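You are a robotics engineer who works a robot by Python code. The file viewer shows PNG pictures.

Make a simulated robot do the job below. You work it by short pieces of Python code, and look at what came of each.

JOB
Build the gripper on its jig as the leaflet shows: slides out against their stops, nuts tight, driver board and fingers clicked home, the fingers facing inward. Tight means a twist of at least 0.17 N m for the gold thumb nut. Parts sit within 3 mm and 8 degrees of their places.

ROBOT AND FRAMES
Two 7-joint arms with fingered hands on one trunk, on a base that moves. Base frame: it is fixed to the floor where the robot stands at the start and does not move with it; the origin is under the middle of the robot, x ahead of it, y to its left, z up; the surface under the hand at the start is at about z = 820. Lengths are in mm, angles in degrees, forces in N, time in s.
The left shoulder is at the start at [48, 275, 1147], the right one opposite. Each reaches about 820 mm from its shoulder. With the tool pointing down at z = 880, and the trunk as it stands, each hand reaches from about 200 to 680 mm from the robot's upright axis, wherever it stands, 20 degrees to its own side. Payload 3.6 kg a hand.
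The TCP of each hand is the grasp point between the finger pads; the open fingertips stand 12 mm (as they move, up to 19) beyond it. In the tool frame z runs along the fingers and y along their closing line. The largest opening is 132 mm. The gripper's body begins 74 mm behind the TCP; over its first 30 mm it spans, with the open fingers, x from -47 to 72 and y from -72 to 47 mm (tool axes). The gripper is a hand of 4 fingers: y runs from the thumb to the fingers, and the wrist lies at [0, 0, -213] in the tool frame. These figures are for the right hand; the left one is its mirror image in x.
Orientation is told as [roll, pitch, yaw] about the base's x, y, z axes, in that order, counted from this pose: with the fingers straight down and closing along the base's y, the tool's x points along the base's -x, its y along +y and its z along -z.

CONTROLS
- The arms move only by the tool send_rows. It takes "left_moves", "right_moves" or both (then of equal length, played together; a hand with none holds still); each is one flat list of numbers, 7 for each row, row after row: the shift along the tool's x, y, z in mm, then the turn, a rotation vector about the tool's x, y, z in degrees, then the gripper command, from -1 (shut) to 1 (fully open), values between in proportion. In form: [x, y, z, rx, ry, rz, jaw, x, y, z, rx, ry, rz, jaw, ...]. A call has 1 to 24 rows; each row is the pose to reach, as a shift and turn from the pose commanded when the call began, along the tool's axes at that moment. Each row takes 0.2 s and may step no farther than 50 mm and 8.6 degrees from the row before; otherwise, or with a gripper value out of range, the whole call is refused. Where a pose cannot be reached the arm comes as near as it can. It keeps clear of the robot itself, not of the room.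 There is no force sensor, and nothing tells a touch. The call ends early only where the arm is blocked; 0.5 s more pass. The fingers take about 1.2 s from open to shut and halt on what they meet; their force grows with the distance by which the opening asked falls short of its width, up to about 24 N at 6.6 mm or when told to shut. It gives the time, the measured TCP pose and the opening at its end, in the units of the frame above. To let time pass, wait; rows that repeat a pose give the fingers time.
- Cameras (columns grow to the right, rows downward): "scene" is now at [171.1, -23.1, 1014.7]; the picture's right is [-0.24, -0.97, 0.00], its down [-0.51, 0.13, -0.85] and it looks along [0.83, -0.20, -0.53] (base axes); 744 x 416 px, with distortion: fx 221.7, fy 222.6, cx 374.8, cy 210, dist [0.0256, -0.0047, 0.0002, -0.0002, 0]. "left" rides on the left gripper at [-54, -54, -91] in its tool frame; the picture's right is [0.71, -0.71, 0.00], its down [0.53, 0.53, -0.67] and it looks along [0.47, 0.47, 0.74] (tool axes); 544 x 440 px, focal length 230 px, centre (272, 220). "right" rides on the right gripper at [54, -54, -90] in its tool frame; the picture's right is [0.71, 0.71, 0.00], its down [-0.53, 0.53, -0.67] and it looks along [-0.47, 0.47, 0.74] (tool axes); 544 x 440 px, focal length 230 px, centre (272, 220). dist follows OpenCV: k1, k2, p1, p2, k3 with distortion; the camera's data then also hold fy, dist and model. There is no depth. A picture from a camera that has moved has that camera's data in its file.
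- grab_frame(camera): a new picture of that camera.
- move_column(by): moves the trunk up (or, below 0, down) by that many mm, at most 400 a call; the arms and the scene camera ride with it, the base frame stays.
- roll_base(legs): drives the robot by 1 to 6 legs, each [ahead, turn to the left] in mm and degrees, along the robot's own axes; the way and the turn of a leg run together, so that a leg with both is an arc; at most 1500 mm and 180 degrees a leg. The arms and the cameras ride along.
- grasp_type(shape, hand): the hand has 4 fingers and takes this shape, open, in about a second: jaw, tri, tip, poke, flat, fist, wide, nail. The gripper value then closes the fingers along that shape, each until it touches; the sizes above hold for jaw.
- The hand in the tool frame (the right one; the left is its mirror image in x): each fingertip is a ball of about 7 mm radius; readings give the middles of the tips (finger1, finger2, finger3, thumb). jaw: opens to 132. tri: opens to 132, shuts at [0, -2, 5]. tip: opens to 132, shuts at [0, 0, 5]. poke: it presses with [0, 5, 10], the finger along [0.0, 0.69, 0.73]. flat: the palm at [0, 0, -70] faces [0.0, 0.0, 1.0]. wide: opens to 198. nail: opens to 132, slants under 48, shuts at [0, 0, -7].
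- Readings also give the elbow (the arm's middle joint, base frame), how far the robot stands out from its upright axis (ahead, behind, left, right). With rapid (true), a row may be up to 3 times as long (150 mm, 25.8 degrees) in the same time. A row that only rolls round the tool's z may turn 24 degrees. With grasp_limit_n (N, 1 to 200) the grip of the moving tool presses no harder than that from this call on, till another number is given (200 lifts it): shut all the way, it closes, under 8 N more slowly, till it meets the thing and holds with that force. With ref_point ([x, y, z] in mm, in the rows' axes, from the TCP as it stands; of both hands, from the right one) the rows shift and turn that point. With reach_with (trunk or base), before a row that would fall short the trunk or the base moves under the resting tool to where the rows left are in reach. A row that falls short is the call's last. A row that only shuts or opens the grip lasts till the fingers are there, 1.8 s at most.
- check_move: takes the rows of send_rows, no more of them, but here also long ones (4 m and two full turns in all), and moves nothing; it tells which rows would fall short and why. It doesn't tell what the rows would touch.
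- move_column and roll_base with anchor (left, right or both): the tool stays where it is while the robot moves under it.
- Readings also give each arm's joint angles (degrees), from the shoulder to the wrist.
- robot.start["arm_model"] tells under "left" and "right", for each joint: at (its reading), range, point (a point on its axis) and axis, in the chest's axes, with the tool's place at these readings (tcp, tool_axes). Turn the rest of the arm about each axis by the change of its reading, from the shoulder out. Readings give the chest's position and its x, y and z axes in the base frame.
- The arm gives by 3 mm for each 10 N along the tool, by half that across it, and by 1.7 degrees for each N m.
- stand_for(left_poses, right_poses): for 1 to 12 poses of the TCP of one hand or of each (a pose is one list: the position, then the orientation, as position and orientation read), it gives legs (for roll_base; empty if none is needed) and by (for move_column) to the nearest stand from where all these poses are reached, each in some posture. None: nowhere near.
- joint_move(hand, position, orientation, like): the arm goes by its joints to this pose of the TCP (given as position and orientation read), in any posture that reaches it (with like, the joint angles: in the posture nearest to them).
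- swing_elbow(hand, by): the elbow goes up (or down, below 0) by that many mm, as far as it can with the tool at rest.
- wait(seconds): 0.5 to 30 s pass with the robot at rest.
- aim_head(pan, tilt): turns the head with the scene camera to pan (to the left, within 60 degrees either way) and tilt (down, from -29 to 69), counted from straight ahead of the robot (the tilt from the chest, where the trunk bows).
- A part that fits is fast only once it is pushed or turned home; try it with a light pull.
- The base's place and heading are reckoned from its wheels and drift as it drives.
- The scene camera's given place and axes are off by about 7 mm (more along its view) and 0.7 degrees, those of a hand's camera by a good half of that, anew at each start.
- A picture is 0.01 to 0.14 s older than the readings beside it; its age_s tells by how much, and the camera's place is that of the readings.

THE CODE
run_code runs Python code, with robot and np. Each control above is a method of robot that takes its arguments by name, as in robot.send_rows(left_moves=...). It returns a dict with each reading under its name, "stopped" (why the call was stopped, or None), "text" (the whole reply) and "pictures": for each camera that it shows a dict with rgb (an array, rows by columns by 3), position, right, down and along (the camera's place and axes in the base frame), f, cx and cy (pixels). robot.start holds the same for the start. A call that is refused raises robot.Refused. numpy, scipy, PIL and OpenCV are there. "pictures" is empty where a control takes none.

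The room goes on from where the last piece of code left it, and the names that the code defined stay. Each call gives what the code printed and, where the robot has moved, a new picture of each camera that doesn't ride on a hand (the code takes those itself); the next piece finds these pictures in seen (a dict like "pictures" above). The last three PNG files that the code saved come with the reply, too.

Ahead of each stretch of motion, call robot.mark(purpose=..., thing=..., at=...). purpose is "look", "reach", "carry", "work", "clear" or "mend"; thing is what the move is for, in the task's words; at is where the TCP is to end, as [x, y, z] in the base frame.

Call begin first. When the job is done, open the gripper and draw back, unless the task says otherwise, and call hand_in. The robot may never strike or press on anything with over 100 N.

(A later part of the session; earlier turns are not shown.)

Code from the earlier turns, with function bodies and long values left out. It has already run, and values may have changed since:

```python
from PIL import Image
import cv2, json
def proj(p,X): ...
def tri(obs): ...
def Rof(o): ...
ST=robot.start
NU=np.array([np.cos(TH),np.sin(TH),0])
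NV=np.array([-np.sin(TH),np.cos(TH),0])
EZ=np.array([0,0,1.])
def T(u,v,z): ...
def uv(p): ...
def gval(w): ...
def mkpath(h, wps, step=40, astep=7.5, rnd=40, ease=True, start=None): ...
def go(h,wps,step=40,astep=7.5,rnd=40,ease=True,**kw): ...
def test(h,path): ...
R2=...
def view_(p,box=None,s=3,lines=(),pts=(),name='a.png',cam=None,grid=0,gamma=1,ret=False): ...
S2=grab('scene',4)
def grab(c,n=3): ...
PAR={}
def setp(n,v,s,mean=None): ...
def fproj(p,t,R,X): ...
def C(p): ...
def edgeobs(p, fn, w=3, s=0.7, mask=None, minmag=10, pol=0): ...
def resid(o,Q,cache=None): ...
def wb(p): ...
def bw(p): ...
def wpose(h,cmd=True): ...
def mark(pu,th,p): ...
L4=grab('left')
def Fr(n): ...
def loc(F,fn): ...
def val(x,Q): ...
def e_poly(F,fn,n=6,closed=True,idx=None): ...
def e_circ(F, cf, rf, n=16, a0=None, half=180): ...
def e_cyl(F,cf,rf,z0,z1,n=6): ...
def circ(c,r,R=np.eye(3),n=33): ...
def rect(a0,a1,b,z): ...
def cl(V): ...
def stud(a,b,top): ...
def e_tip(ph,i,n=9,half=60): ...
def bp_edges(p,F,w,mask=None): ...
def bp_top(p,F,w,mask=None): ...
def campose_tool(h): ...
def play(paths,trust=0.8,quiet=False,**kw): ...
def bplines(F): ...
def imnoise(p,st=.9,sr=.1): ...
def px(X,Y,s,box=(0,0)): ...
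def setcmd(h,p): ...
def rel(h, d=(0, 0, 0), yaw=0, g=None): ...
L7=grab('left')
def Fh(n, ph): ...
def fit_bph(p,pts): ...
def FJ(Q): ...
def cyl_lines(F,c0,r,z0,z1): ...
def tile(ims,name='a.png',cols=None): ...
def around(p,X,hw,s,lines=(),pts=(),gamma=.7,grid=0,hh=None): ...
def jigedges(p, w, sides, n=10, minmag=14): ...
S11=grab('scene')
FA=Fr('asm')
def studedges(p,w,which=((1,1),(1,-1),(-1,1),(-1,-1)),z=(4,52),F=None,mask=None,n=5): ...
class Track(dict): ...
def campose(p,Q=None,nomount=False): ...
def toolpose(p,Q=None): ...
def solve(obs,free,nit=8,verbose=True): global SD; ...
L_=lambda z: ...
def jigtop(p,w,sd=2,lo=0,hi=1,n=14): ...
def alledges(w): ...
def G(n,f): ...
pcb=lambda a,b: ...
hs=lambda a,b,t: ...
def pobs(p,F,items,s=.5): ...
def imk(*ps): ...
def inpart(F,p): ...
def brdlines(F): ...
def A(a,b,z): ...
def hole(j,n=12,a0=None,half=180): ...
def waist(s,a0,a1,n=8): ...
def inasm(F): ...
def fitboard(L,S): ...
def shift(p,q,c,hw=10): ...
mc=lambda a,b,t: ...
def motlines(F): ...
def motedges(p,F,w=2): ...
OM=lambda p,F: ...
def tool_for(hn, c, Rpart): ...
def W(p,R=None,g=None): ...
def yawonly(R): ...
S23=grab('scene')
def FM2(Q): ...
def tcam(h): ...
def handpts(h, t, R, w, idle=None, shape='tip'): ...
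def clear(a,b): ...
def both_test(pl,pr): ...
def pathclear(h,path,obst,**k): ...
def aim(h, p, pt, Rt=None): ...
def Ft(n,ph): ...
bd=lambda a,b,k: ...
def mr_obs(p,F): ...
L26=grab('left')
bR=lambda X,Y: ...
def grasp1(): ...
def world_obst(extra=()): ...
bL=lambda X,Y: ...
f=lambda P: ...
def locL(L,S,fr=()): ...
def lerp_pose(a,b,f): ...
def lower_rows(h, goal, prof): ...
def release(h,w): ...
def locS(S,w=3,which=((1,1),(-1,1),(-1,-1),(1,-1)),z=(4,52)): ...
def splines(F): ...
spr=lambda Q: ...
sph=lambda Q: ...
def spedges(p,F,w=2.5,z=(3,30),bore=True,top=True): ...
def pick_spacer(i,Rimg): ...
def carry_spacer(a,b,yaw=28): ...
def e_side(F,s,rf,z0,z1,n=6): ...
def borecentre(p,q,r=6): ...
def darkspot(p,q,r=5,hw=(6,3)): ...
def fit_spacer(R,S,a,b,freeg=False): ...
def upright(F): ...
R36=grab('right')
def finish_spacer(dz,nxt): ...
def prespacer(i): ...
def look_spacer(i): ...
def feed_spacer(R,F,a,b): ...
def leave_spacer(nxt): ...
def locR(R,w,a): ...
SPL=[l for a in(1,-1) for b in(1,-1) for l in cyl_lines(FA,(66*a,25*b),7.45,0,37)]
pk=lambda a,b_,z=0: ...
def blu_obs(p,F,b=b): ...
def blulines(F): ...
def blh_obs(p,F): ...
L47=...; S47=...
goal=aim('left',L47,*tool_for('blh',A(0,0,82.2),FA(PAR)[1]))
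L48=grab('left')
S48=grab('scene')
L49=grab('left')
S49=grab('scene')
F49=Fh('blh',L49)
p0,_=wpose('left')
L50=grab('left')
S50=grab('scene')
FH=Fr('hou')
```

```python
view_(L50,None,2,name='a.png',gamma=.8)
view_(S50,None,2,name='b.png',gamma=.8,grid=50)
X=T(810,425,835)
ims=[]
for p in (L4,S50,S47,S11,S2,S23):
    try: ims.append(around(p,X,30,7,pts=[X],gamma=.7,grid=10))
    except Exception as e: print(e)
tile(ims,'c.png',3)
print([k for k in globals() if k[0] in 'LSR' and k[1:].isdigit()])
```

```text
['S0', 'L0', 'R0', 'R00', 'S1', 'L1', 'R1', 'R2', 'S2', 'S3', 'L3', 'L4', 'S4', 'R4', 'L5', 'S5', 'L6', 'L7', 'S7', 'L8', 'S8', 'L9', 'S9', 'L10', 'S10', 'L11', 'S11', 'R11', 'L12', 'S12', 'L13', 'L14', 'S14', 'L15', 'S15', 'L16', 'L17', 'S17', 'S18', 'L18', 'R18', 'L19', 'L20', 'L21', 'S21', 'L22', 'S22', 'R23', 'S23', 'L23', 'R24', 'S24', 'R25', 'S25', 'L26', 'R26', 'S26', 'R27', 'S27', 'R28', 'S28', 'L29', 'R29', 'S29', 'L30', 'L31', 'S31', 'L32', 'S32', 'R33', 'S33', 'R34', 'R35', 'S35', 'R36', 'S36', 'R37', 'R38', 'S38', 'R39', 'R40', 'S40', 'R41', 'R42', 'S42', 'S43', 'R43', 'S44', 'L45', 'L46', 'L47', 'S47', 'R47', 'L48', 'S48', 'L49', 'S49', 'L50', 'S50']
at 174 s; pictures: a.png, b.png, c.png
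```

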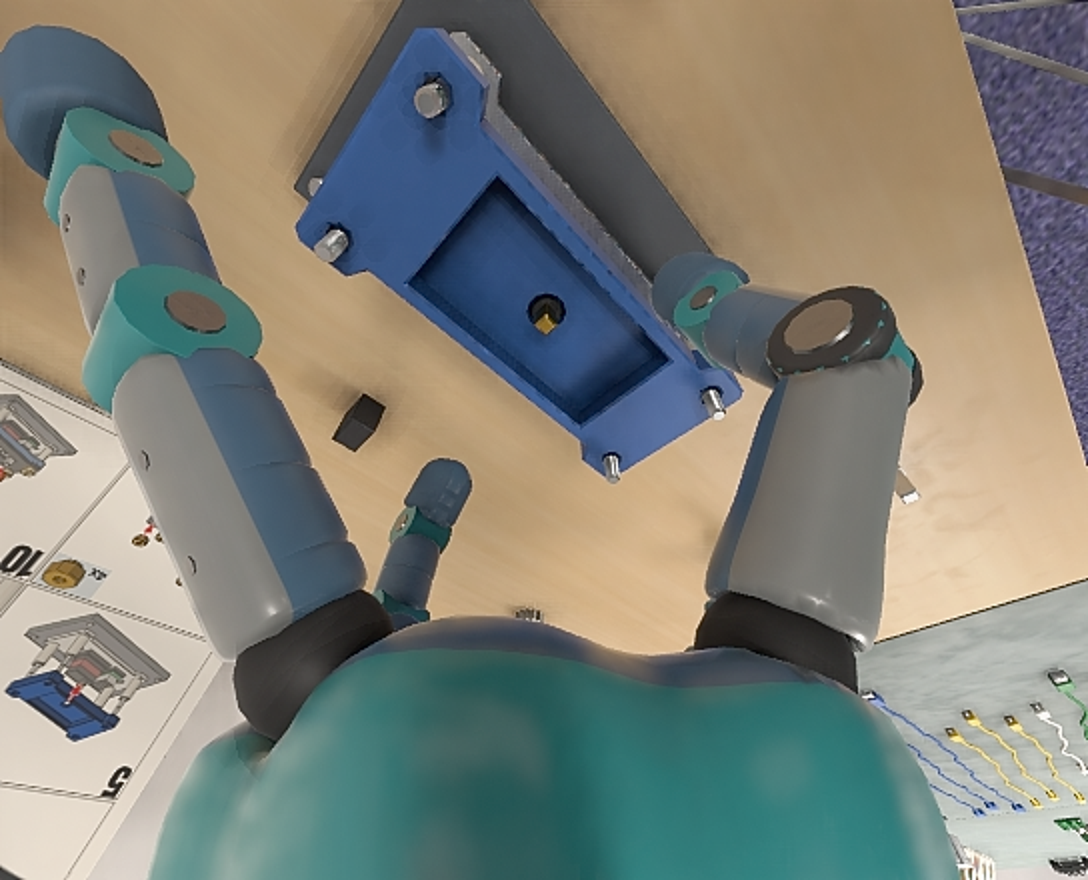

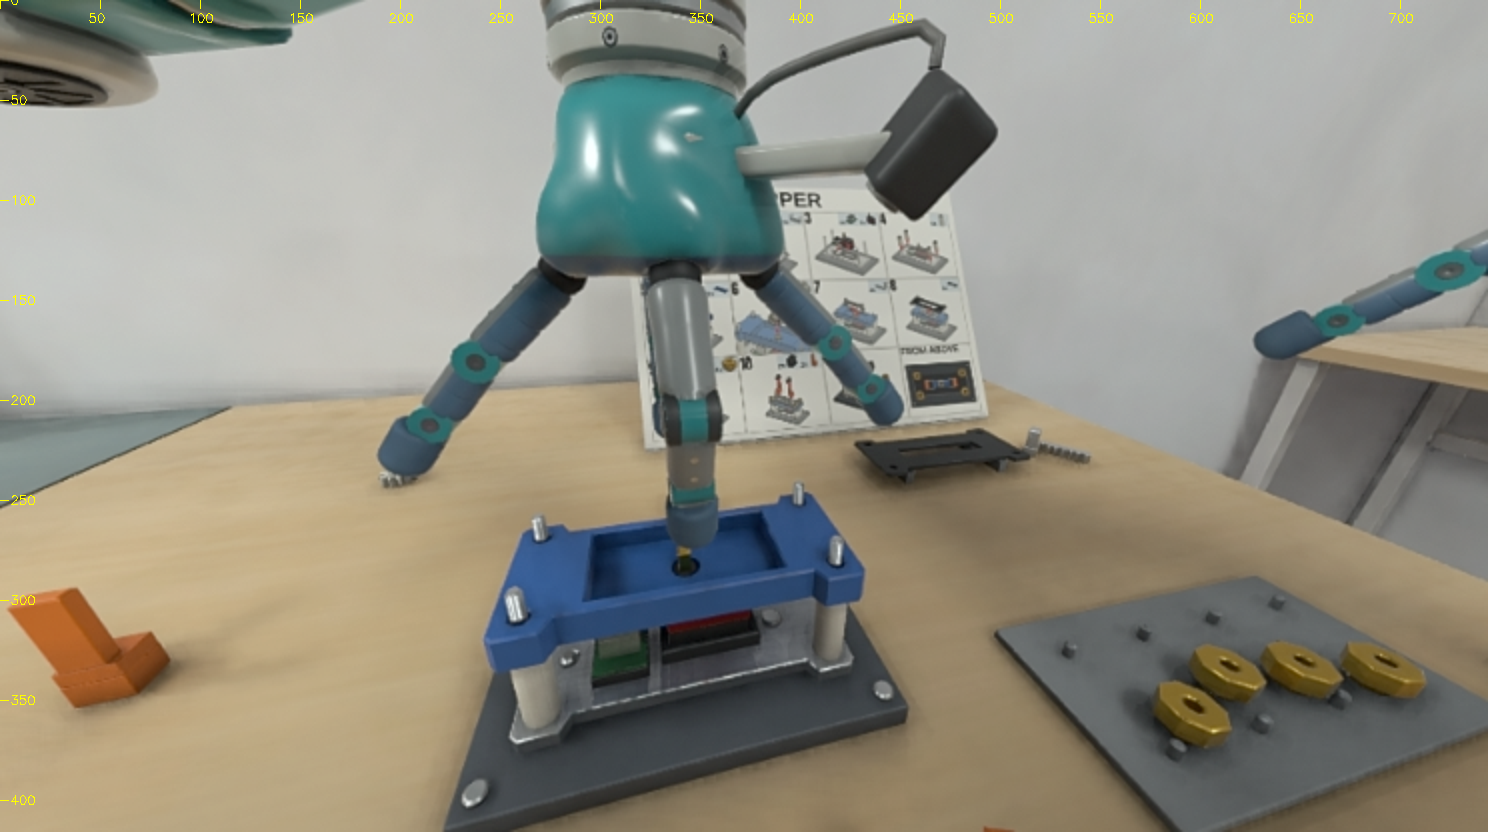

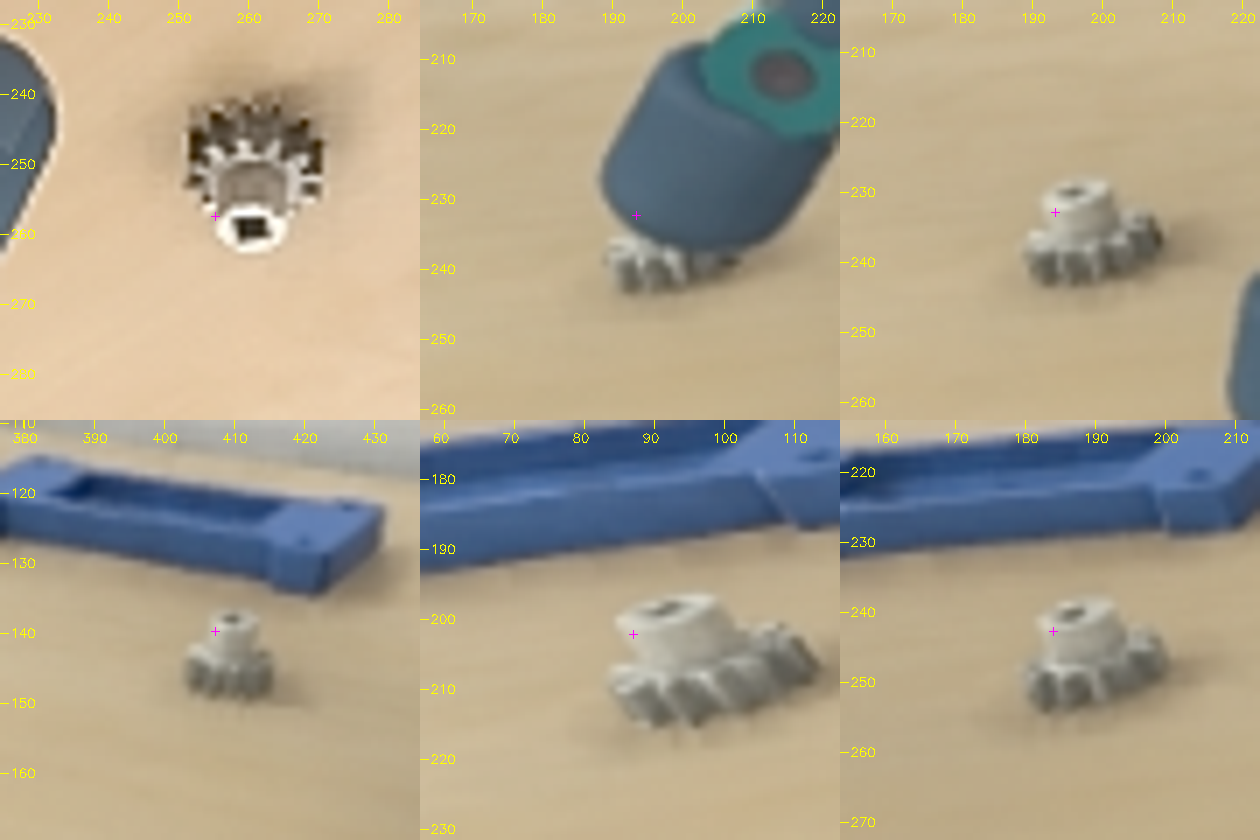

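```python
obs=[(C(L4),260.0,258.6),(C(S47),196,229.7),(C(S11),409.3,137.5),(C(S2),91.7,198),(C(S23),186.5,239.7)]
X,e=tri(obs);print(uv(X),e)
PINT=X
cands=[]
for k in [k for k in globals() if k[0] in 'LR' and k[1:].isdigit() and k!='R00']:
    p=globals()[k]
    if not isinstance(p,dict): continue
    c=C(p);d=(X-c['position'])@c['along'];q=proj(c,X)[0]
    if d>10 and 0<q[0]<544 and 0<q[1]<440: cands.append((np.linalg.norm(X-c['position']),k,q.round()))
cands.sort();print(cands)
tile([around(globals()[k],X-8*EZ,22,7,gamma=.9) for d,k,q in cands[:12]],'a.png',4)
```

```text
[808.24 418.48 840.84] [array([-0.6,  0.8]), array([0.1, 0.3]), array([0.7, 0.2]), array([-1.7,  0.2]), array([0.6, 0. ])]
[(np.float64(263.5905071329676), 'L5', array([258., 341.])), (np.float64(264.8070417937491), 'L6', array([259., 341.])), (np.float64(275.9438871452205), 'L7', array([261., 314.])), (np.float64(300.9785041445351), 'L23', array([129., 185.])), (np.float64(315.5226101546963), 'L4', array([259., 259.])), (np.float64(376.4615308554055), 'R36', array([ 77., 266.])), (np.float64(390.76460710130993), 'R35', array([ 87., 248.])), (np.float64(392.064962633328), 'L26', array([ 70., 237.])), (np.float64(421.46446898570895), 'R38', array([ 50., 247.])), (np.float64(439.07886584723144), 'L32', array([260., 369.])), (np.float64(445.45194128303115), 'L31', array([260., 351.])), (np.float64(447.99970521687857), 'L22', array([270., 365.])), (np.float64(449.66765828421296), 'L49', array([264., 347.])), (np.float64(450.3939331916454), 'L21', array([268., 357.])), (np.float64(454.55051924288335), 'L48', array([262., 337.])), (np.float64(460.90536670085373), 'L47', array([263., 326.])), (np.float64(467.77657302657985), 'L50', array([264., 317.])), (np.float64(484.69124991742655), 'R40', array([126., 298.])),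 (np.float64(485.4536854285703), 'L1', array([133., 144.])), (np.float64(510.27751237321525), 'R42', array([ 96., 298.])), (np.float64(560.1757094910859), 'L3', array([152., 208.])), (np.float64(598.6327392838617), 'R34', array([ 87., 382.])), (np.float64(608.0765898001125), 'R33', array([ 93., 349.])), (np.float64(647.3601640088443), 'R43', array([158., 328.])), (np.float64(649.1064703661215), 'R37', array([111., 365.])), (np.float64(659.0468317625109), 'R23', array([134., 318.])), (np.float64(659.1972672914161), 'R18', array([135., 317.])), (np.float64(691.7655053890327), 'R39', array([120., 374.])), (np.float64(736.1240615065989), 'R41', array([129., 378.])), (np.float64(776.8213277478601), 'R47', array([214., 354.])), (np.float64(805.0855941707838), 'R4', array([198., 351.])), (np.float64(805.3274890702144), 'R11', array([198., 351.])), (np.float64(824.7812825760916), 'R1', array([399., 300.])), (np.float64(830.426220968509), 'R0', array([271., 317.]))]
at 174 s; pictures: a.png
```

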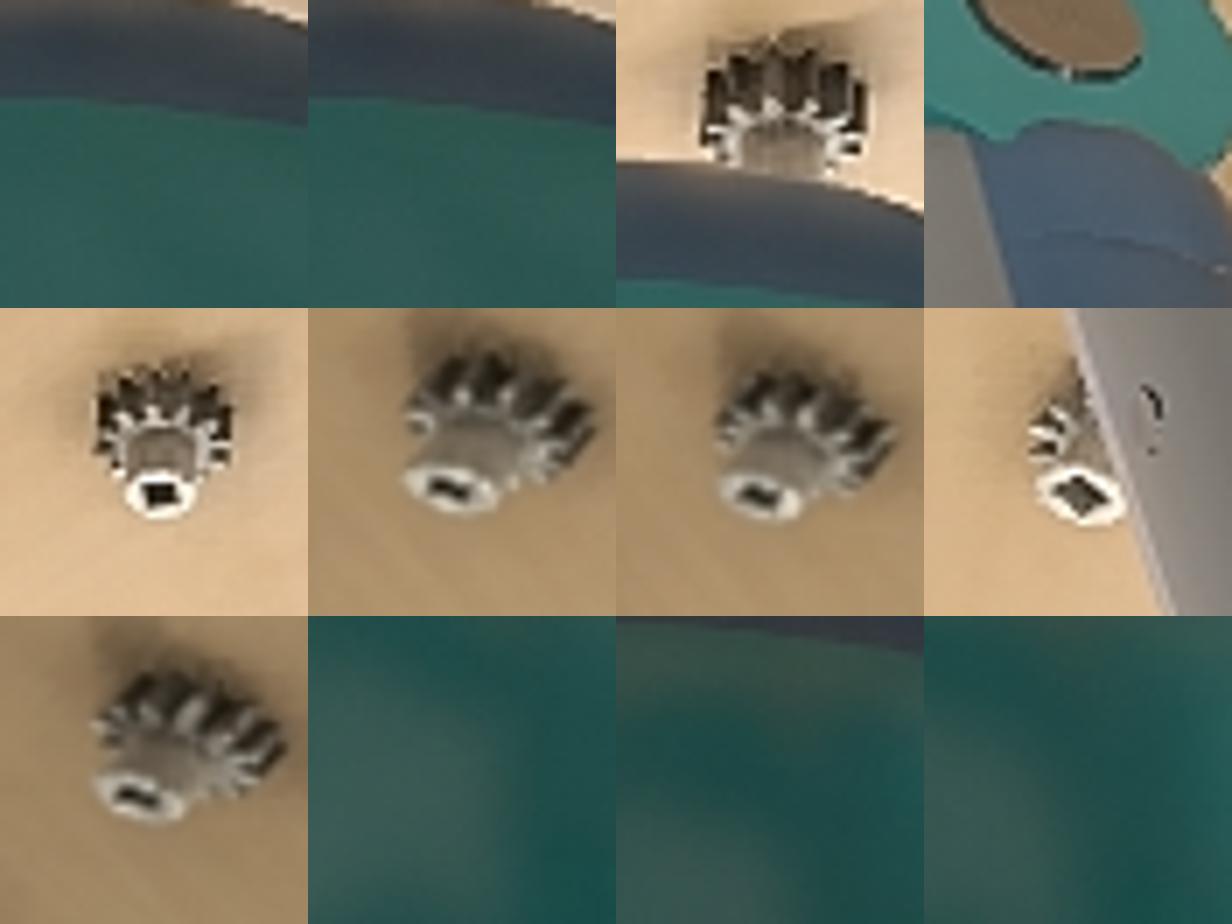

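```python
def ortho(p,c,R,hw,s,hh=None,gamma=1,lines=(),interp=cv2.INTER_CUBIC):
    # view on the plane through c; picture right = R[:,0], picture up = R[:,1]
    hh=hh or hw;xs=(np.arange(int(2*hw*s))+.5)/s-hw;ys=hh-(np.arange(int(2*hh*s))+.5)/s
    Xg,Yg=np.meshgrid(xs,ys);P3=np.array(c)+Xg.reshape(-1,1)*R[:,0]+Yg.reshape(-1,1)*R[:,1]
    t,Rc=campose(p);q=fproj(p,t,Rc,P3).reshape(len(ys),len(xs),2).astype(np.float32)
    rgb=p['rgb'] if gamma==1 else (255*(p['rgb']/255.)**gamma).astype(np.uint8)
    im=np.ascontiguousarray(cv2.remap(rgb,q[...,0],q[...,1],interp))
    for L in lines:
        col=(0,255,0)
        if isinstance(L,tuple): L,col=L
        L=np.array(L,float)
        if L.shape[1]==3: L=((L-c)@R)[:,:2]
        cv2.polylines(im,[np.round((np.c_[(L[:,0]+hw)*s,(hh-L[:,1])*s]-.5)*16).astype(np.int32)],False,col,1,cv2.LINE_AA,4)
    return im
RT=np.c_[-NV,NU,EZ]   # picture right = -v, up = u
ims=[ortho(p,T(808.2,418.5,840.5),RT,20,10) for p in (L4,L26,R36)]+[ortho(p,T(808.2,418.5,828.5),RT,20,10) for p in (L4,L7,R36)]
tile(ims,'a.png',3)
lc=[]
Xl=T(850,0,900)
for k in [k for k in globals() if k[0] in 'LRS' and k[1:].isdigit() and k!='R00']:
    p=globals()[k]
    if not isinstance(p,dict): continue
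    c=C(p);d=(Xl-c['position'])@c['along'];q=proj(c,Xl)[0]
    if d>10 and 0<q[0]<p['rgb'].shape[1] and 0<q[1]<440: lc.append((round(d),k,q.round()))
lc.sort();print(lc[:25])
```

```text
[(227, 'R2', array([340., 190.])), (312, 'S14', array([716., 130.])), (312, 'S15', array([716., 130.])), (313, 'S10', array([715., 134.])), (313, 'S12', array([715., 131.])), (313, 'S17', array([715., 130.])), (314, 'S11', array([714., 133.])), (314, 'S8', array([713., 133.])), (314, 'S9', array([714., 133.])), (357, 'R47', array([ 47., 313.])), (372, 'R11', array([ 28., 308.])), (372, 'R4', array([ 29., 308.])), (462, 'S3', array([272., 129.])), (463, 'S4', array([273., 130.])), (463, 'S5', array([273., 130.])), (463, 'S7', array([273., 130.])), (479, 'R0', array([166., 266.])), (492, 'S2', array([349., 126.])), (493, 'S1', array([349., 127.])), (502, 'S44', array([305., 190.])), (517, 'S47', array([406., 180.])), (517, 'S48', array([406., 179.])), (517, 'S50', array([406., 179.])), (518, 'S26', array([402., 186.])), (518, 'S29', array([402., 186.]))]
at 174 s; pictures: a.png
```

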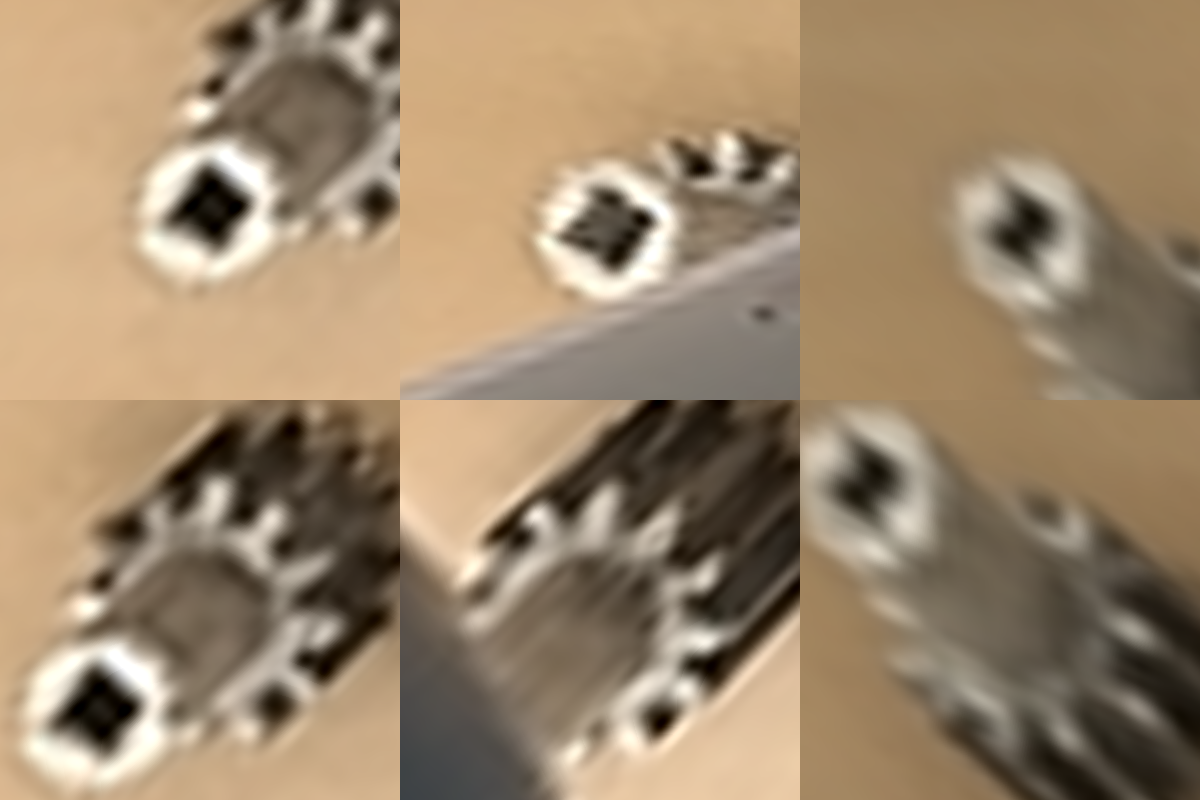

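```python
view_(R2,None,2.4,name='a.png')
lc=[]
for k in ['L45','L46','L47','L48','L49','L50','R47','R4','R11','L5','L6','L7']:
    p=globals()[k];c=C(p);print(k,uv(c['position']).round(),proj(c,T(850,120,900)).round())
```

```text
L45 [882. 441. 978.] [[724. 732.]]
L46 [870. 439. 964.] [[718. 676.]]
L47 [ 498.  130. 1024.] [[ 38. 308.]]
L48 [ 498.  131. 1007.] [[ 25. 324.]]
L49 [498. 129. 990.] [[ 16. 340.]]
L50 [ 499.  130. 1041.] [[ 53. 293.]]
R47 [ 402. -203. 1069.] [[108. 341.]]
R4 [ 360. -207. 1077.] [[ 90. 335.]]
R11 [ 360. -207. 1078.] [[ 90. 335.]]
L5 [978. 239. 932.] [[1543.  128.]]
L6 [980. 239. 933.] [[1491.  134.]]
L7 [980. 239. 961.] [[1021.   89.]]
at 174 s; pictures: a.png
```

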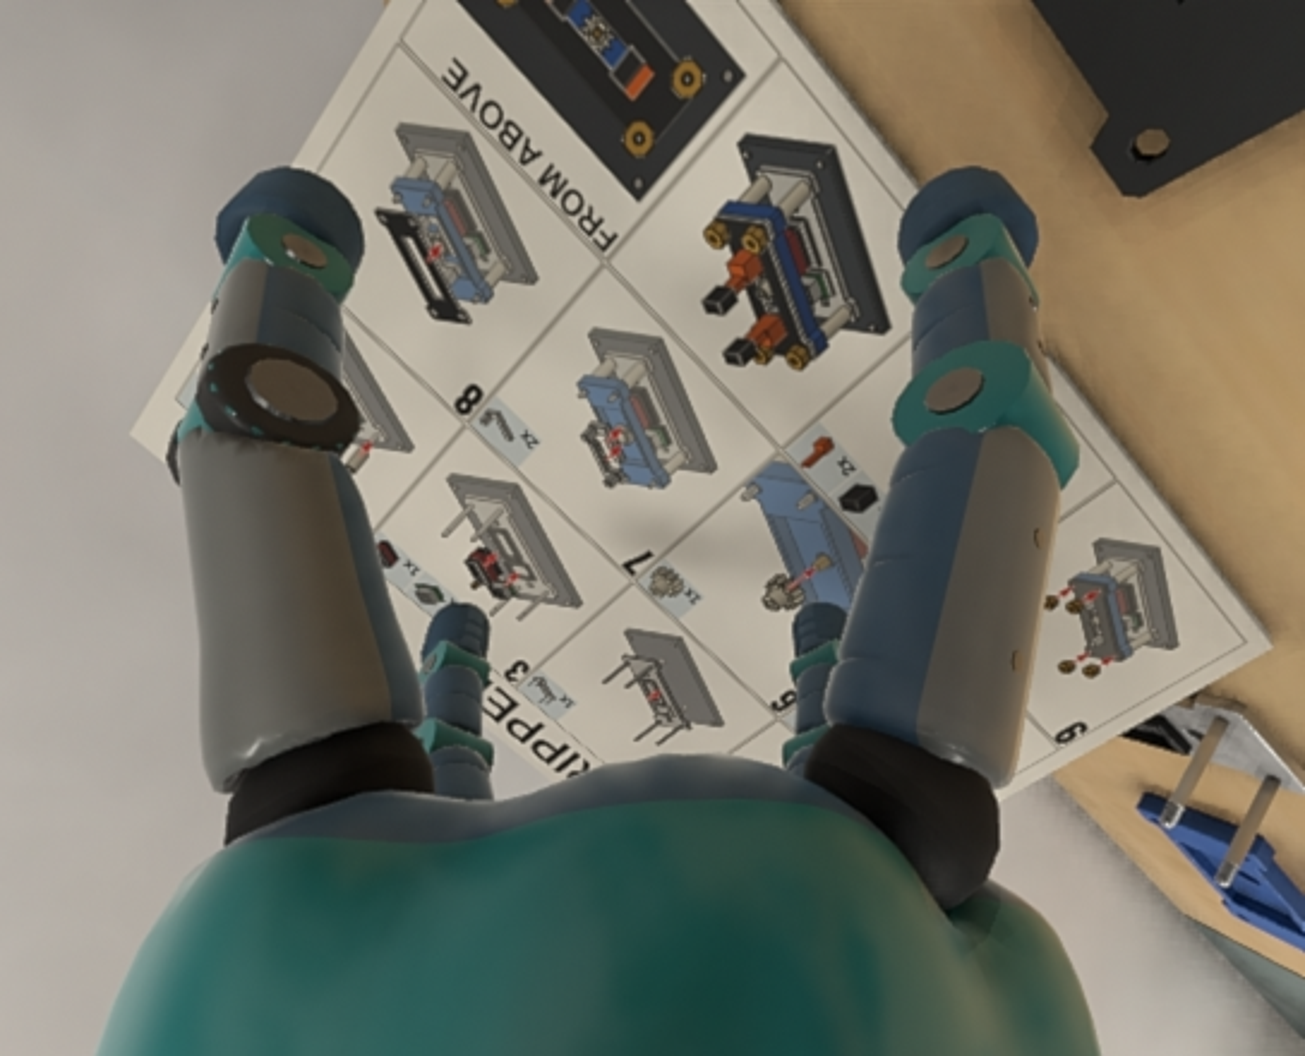

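```python
up_=(0.53*NU+EZ)/np.hypot(.53,1);RL=np.c_[-NV,up_,np.cross(-NV,up_)]
cL=T(811,-15,824)+up_*100
a=ortho(R2,cL+up_*10-NV*50,RL,165,4.2,hh=110,gamma=.7)
Image.fromarray(a).save('a.png')
b=ortho(R2,cL+up_*45-NV*50,RL,55,12,hh=40,gamma=.8)
Image.fromarray(b).save('b.png')
```

```text
at 174 s; pictures: a.png, b.png
```

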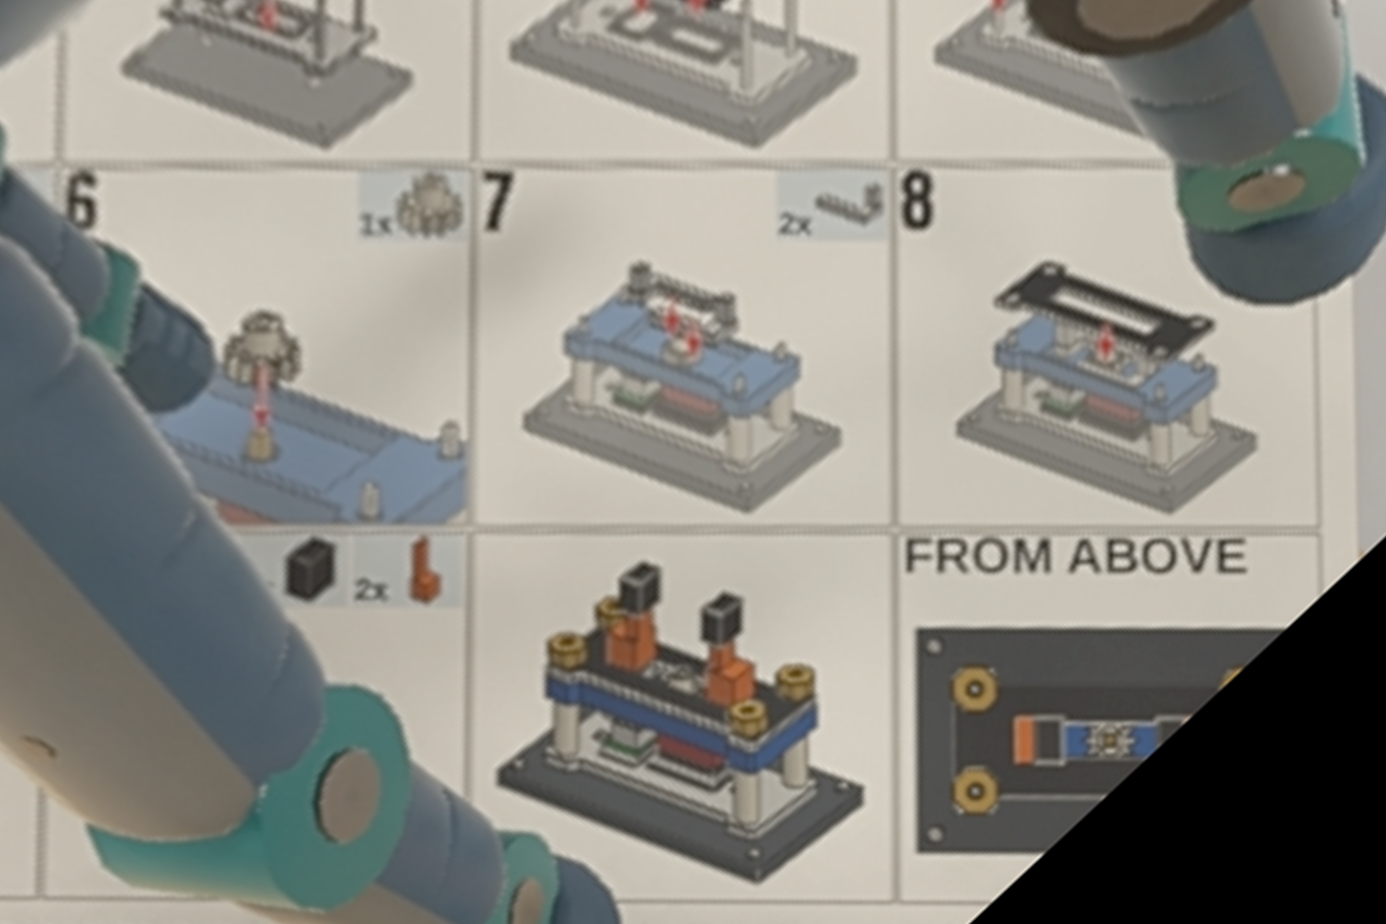

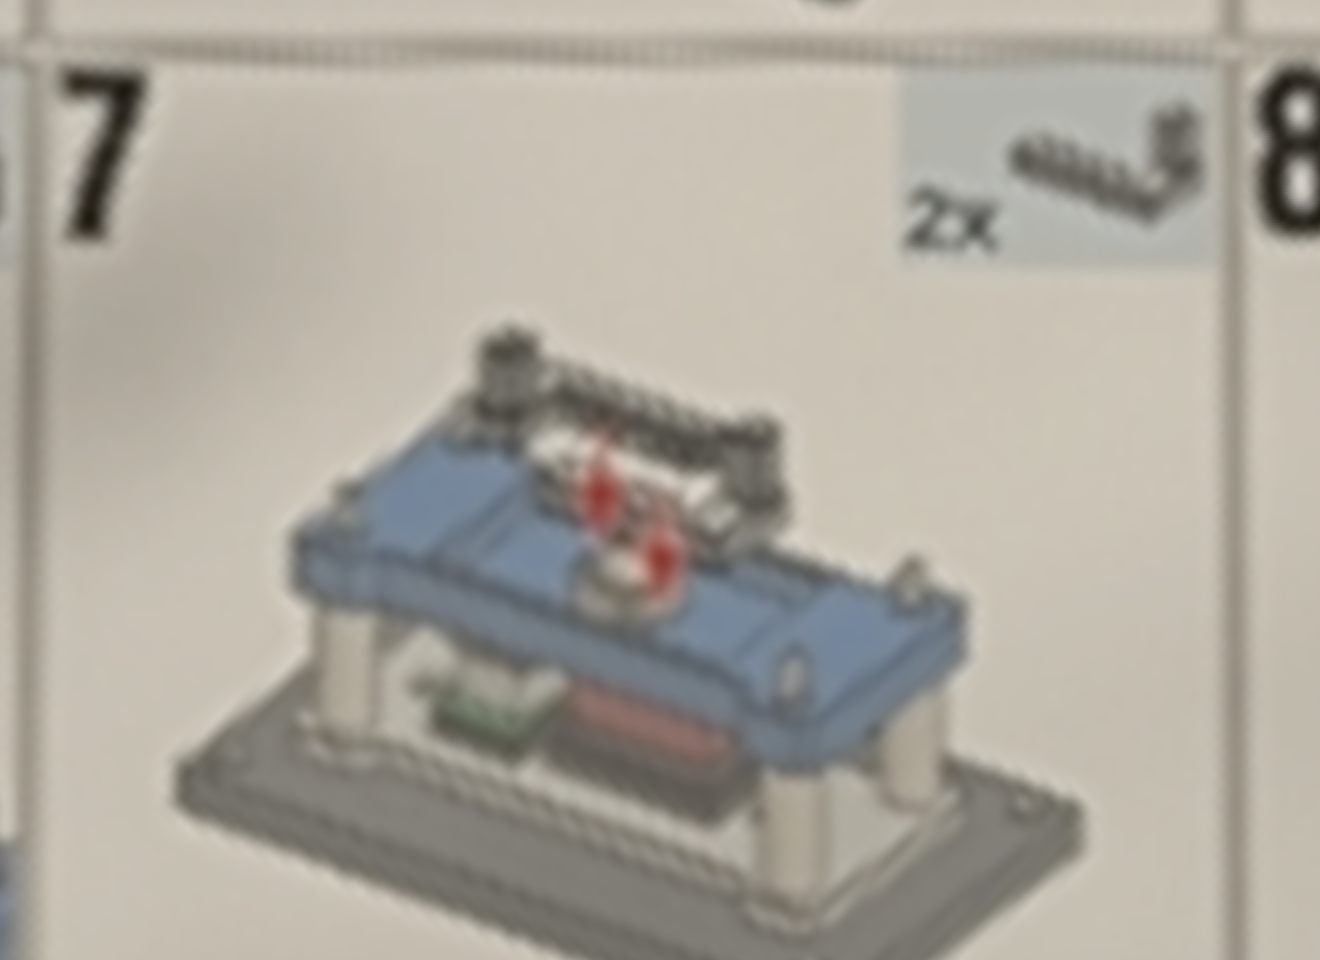

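```python
setp('pin',np.r_[T(808.2,418,820.3),30],[3,3,.5,10]);setp('png',[14,8.5,7,20,3.3],[1,1,1,1,.5])
FP=Fr('pin')
tg=T(808.2,418,868)
path=mkpath('left',[W(T(740,355,925),Rof([0,0,-106]),gval(48)),W(tg,Rof([0,0,-105]),gval(38))],step=42,rnd=60)
print(len(path),test('left',path),pathclear('left',path,world_obst()))
mark('reach','pinion',T(808.2,418,842))
play({'left':path})
L51=grab('left');S51=grab('scene');imnoise(L51);imnoise(S51)
def pinlines(F):
    rg,hg,rh,ht,sq=PAR['png'];c,R=F(PAR)
    return cyl_lines(F,(0,0),rg,0,hg)+cyl_lines(F,(0,0),rh,hg,ht)+[c+cl(rect(-sq,sq,sq,ht))@R.T]
tile([around(L51,FP(PAR)[0]+10*EZ,40,8,gamma=1),around(L51,FP(PAR)[0]+10*EZ,40,8,lines=pinlines(FP),gamma=1)],'a.png')
view_(L51,None,2,name='b.png')
```

```text
10 every row is in reach [ 27.7  36.   20.6  45.7  83.2  96.1 110.7 125.  127.2 131.7]
left t 176.2 uvz [808.4 418.1 864. ] eul [  -0.4   -0.  -105.1] err(uvz) cam [ 0.2  0.1 -4. ] read [ 0.9 -0.7 -3.2] [ 0.1  0.4 -0.1] w 37.0 q [  60   72  -62   94  -93   82 -117]
at 176 s; pictures: scene, a.png, b.png
```

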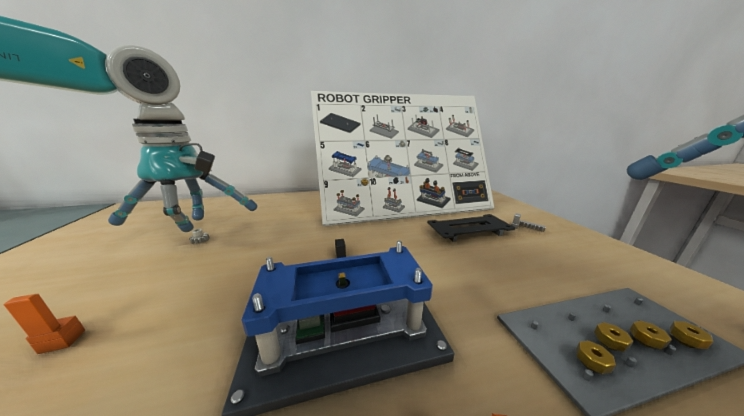

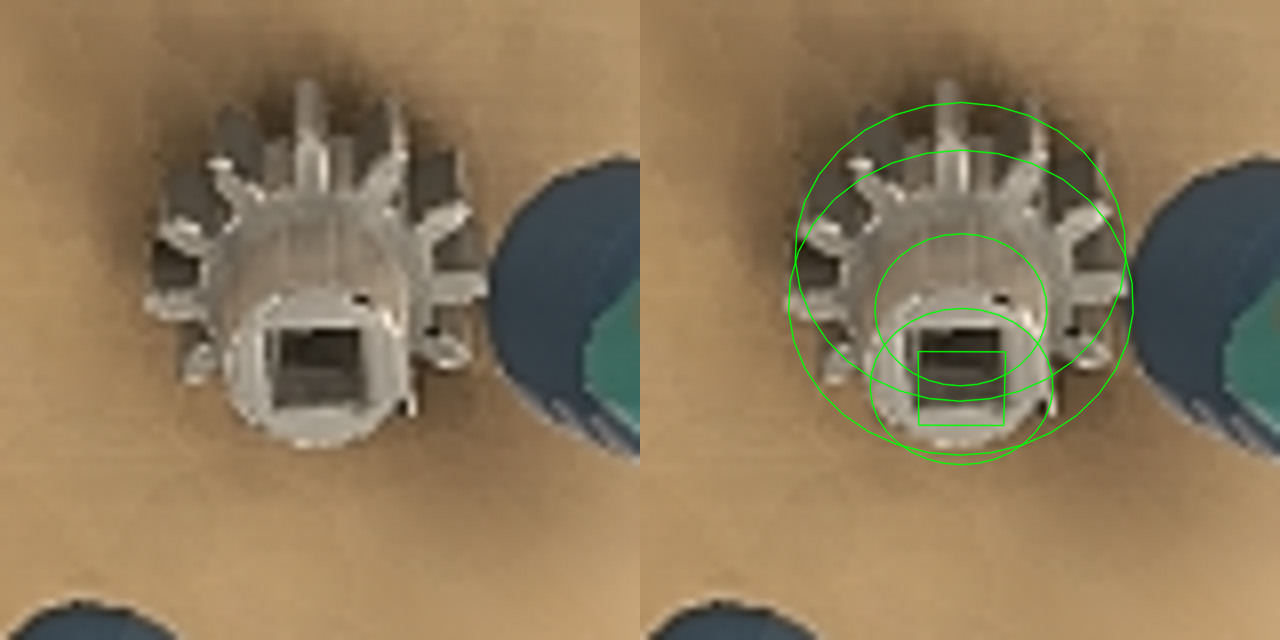

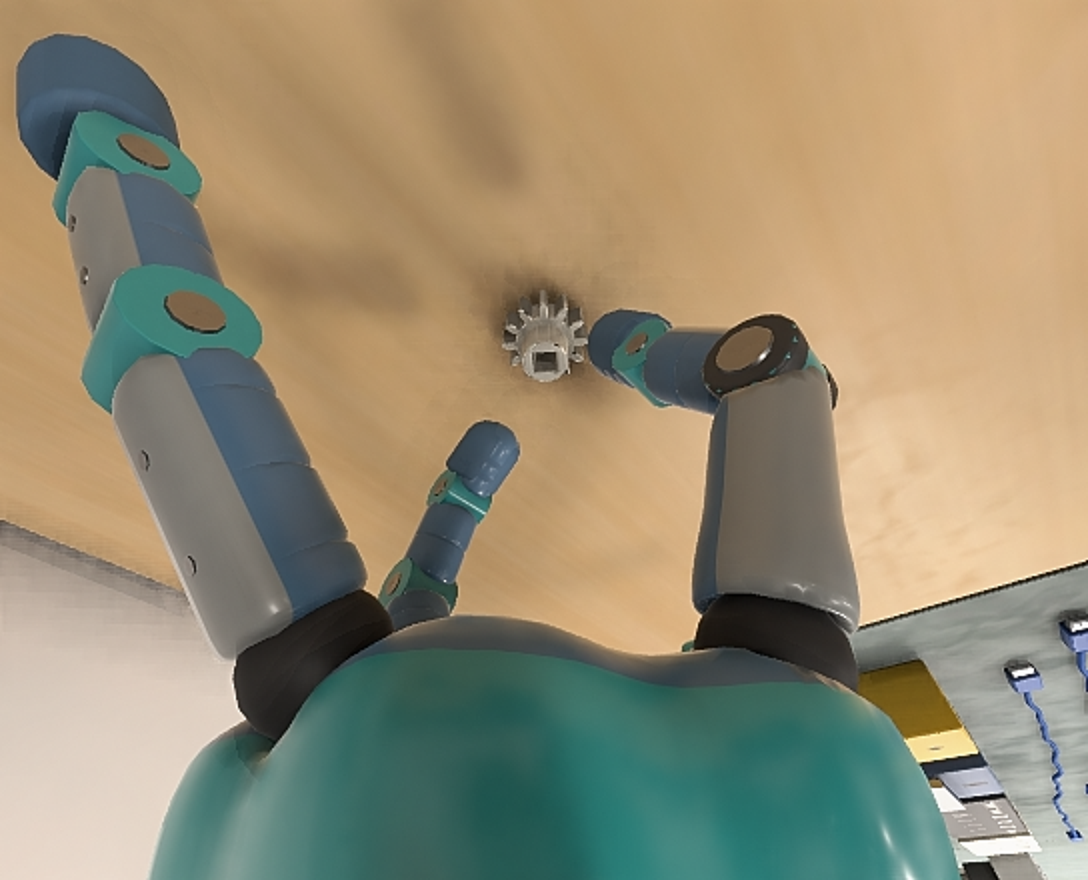

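```python
def boxof(p,X,hw,hh=None): q=proj(C(p),X)[0].round();return (q[0]-hw,q[1]-(hh or hw))
bx=boxof(L51,FP(PAR)[0]+10*EZ,40);P8=lambda x,y:px(x,y,8,bx)
# local x points to the camera (azimuth 30)
def tooth(k,top=1): return G('png',lambda rg,hg,rh,ht,sq:[rg*np.cos(np.radians(30*k)),rg*np.sin(np.radians(30*k)),hg*top])
def sqc(a,b,z=None): return G('png',lambda rg,hg,rh,ht,sq:[a*sq,b*sq,ht if z is None else z])
print(proj(C(L51),loc(FP,tooth(3))(PAR)),P8(146,302),P8(486,285))
o=pobs(L51,FP,[(tooth(3),P8(146,302)),(tooth(-3),P8(486,285)),(tooth(0),P8(311,146)),(tooth(0,0),P8(308,81)),(tooth(1),P8(215,162)),(tooth(2),P8(163,222)),(tooth(-1),P8(405,152)),(tooth(-2),P8(468,210)),(tooth(-4),P8(470,358)),(tooth(4),P8(190,378)),
   (sqc(1,1),P8(266,328)),(sqc(1,-1),P8(366,326)),(sqc(-1,-1),P8(365,404)),(sqc(-1,1),P8(270,408))],.4)
topc=G('png',lambda rg,hg,rh,ht,sq:[0,0,ht])
o2=pobs(L4,FP,[(topc,(260.2,258.8))],.6)+pobs(S47,FP,[(topc,(196,229.7))],.6)+pobs(S11,FP,[(topc,(409.3,137.5))],.6)+pobs(S23,FP,[(topc,(186.5,239.7))],.6)
solve(o+o2,['pin','png']+imk(L51))
print([np.round(resid(x,PAR),1) for x in o+o2])
tile([around(L51,FP(PAR)[0]+10*EZ,30,10,lines=pinlines(FP),gamma=1),around(S51,FP(PAR)[0]+10*EZ,20,15,gamma=1),around(S51,FP(PAR)[0]+10*EZ,20,15,lines=pinlines(FP),gamma=1)],'a.png',3)
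print(inpart(FP,L51),PAR[imk(L51)[0]])
```

```text
[[294.13 173.6 ]] (np.float64(250.8125), np.float64(172.3125)) (np.float64(293.3125), np.float64(170.1875))
pin [901.81 116.63 820.29  26.63] +- [0.66 0.49 0.46 0.95]
png [12.85  7.88  7.   20.63  2.65] +- [0.98 0.9  1.   0.62 0.48]
[array([41.4,  0.1]), array([-40.5,   0. ]), array([-0.1, 35. ]), array([ 0.2, 37. ]), array([21.4, 31.4]), array([35.5, 18.4]), array([-21.1,  31.7]), array([-35.8,  18.1]), array([-35.7, -18. ]), array([ 34.4, -18.5]), array([10.8, 10.2]), array([-10.3,  10. ]), array([-9.7, -7.2]), array([11. , -7.2]), array([-0.2,  0.7]), array([0.2, 0.4]), array([0.8, 0.3]), array([0.7, 0.1])]
(array([ 1.16, -0.01, 44.22]), array([  -0.36,    0.02, -131.7 ])) [ 0.21  0.73  0.44  0.03 -0.01  0.01]
at 176 s; pictures: a.png
```

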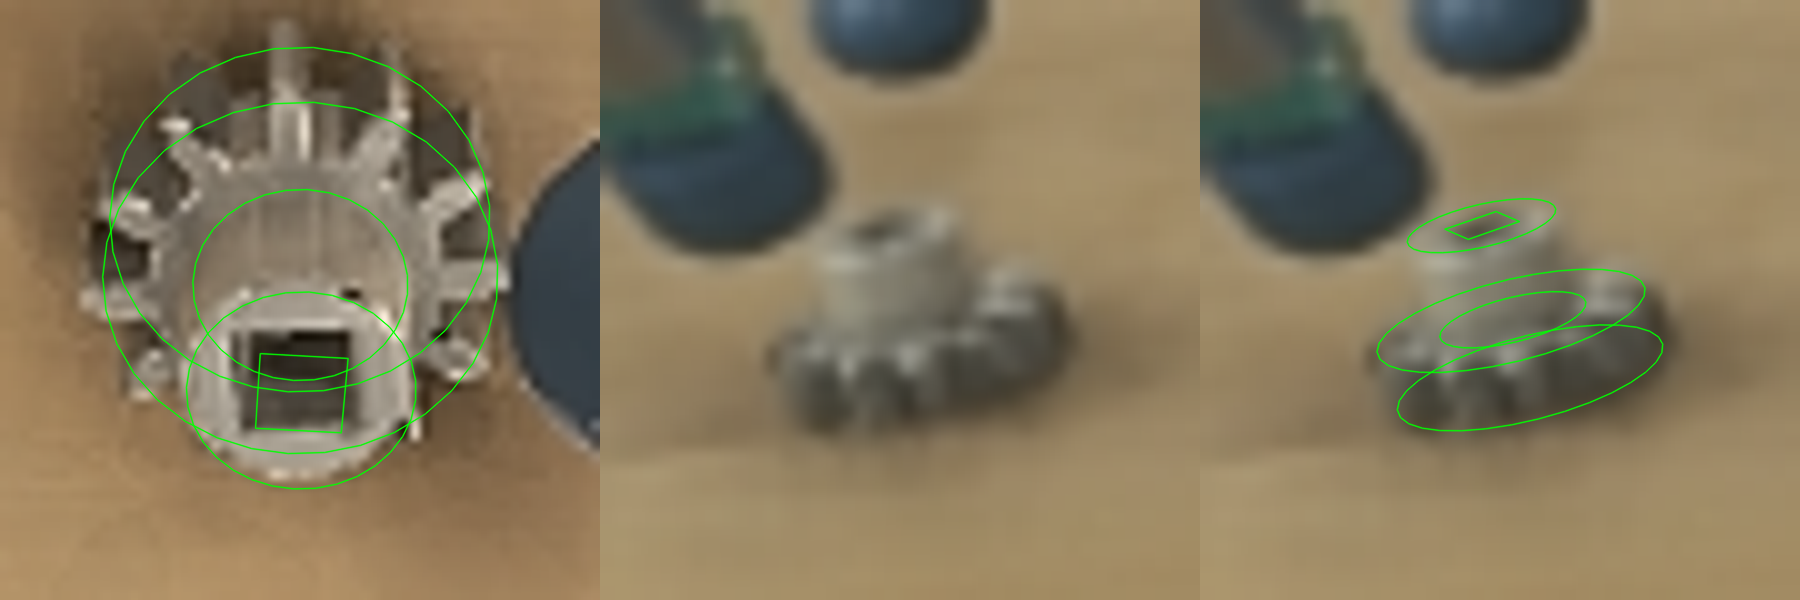

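```python
setp('pin',np.r_[T(808.2,418,820.3),210],[3,3,.3,10]);setp('png',[14,8.5,7,20,3.3],[1,1,1,1,.5]);PAR[imk(L51)[0]][:]=0
solve(o+o2,['pin','png']+imk(L51))
print([np.round(resid(x,PAR),1) for x in o+o2])
tile([around(L51,FP(PAR)[0]+10*EZ,30,10,lines=pinlines(FP),gamma=1),around(S51,FP(PAR)[0]+10*EZ,20,15,lines=pinlines(FP),gamma=1)],'a.png',3)
print(inpart(FP,L51),PAR[imk(L51)[0]])
```

```text
pin [901.7  116.49 820.34 213.28] +- [0.63 0.5  0.28 0.44]
png [13.8   9.2   7.   20.18  3.59] +- [0.15 0.44 1.   0.41 0.1 ]
[array([0.2, 0.1]), array([0.4, 0.2]), array([-0.3, -1.6]), array([0.1, 0.1]), array([ 0.6, -0.2]), array([-0.2,  0.2]), array([-0.6, -0.1]), array([-0.2, -0.1]), array([-0.5,  0.4]), array([-1.4, -0.4]), array([0.3, 0.1]), array([-0.2, -0.2]), array([0.3, 0.2]), array([0.6, 0.2]), array([-0.1,  0.5]), array([0.3, 0.6]), array([0.9, 0.5]), array([0.9, 0.3])]
(array([-1.76,  0.03, 44.34]), array([-0.35,  0.02, 41.65])) [ 0.52  1.02  0.58  0.03 -0.03  0.01]
at 176 s; pictures: a.png
```

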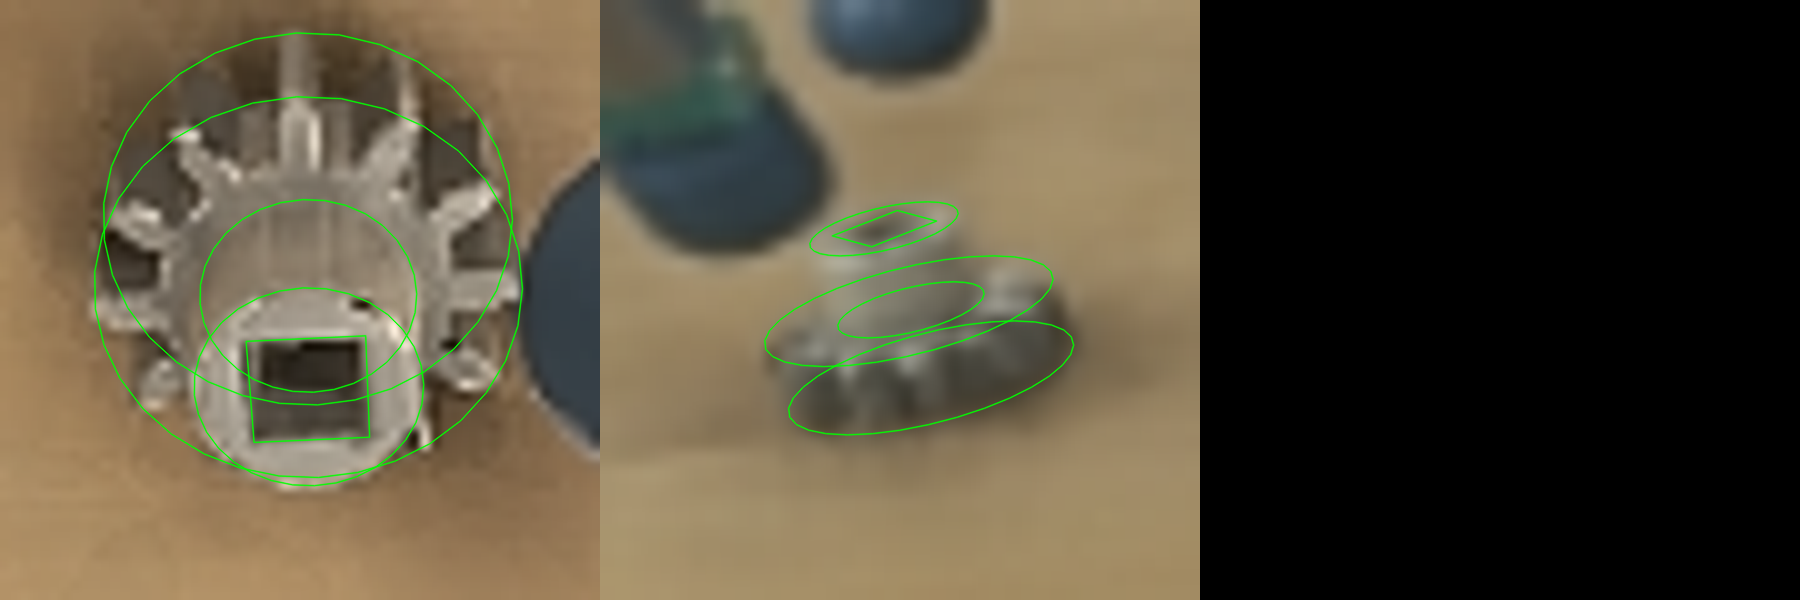

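```python
c,R=FP(PAR)
goal=aim('left',L51,c+21.6*EZ,Rof([0,0,-105]))
rows=lower_rows('left',goal,[(.8,12),(1,4),(1,0)])
play({'left':rows},trust=0)
play({'left':[rel('left',g=-1)]},trust=0,grasp_limit_n=10)
L52=grab('left');imnoise(L52)
print({k:v for k,v in ST.items() if k.startswith('left') and 'finger' in k or 'tip' in k})
tile([around(L52,c+10*EZ,50,6,gamma=.9),around(L52,c+10*EZ,50,6,lines=pinlines(FP),gamma=.9)],'a.png')
```

```text
left t 177.2 uvz [807.2 416.8 841.6] eul [   0.2   -0.1 -105. ] err(uvz) cam [-0.   0.2 -2.5] read [ 0.   0.2 -1.6] [-0.1  0.1 -0.1] w 37.7 q [  58   71  -63   93  -95   80 -117]
left t 179.1 uvz [807.1 417.  841.6] eul [   0.1   -0.1 -105. ] err(uvz) cam [-0.2  0.5 -2.5] read [-0.   0.4 -1.6] [-0.1  0.1 -0.1] w 13.8 q [  58   71  -63   93  -95   80 -117]
{'left_fingertips': [[-88.8, 0.0, -3.3], [-0.2, 12.2, 5.5], [88.6, 0.2, -2.5], [0.2, -15.1, 4.8]], 'right_fingertips': [[92.1, -0.1, -6.5], [-0.6, 40.8, 6.1], [-96.3, -0.1, -9.2], [0.0, -41.2, 5.6]]}
at 179 s; pictures: scene, a.png
```

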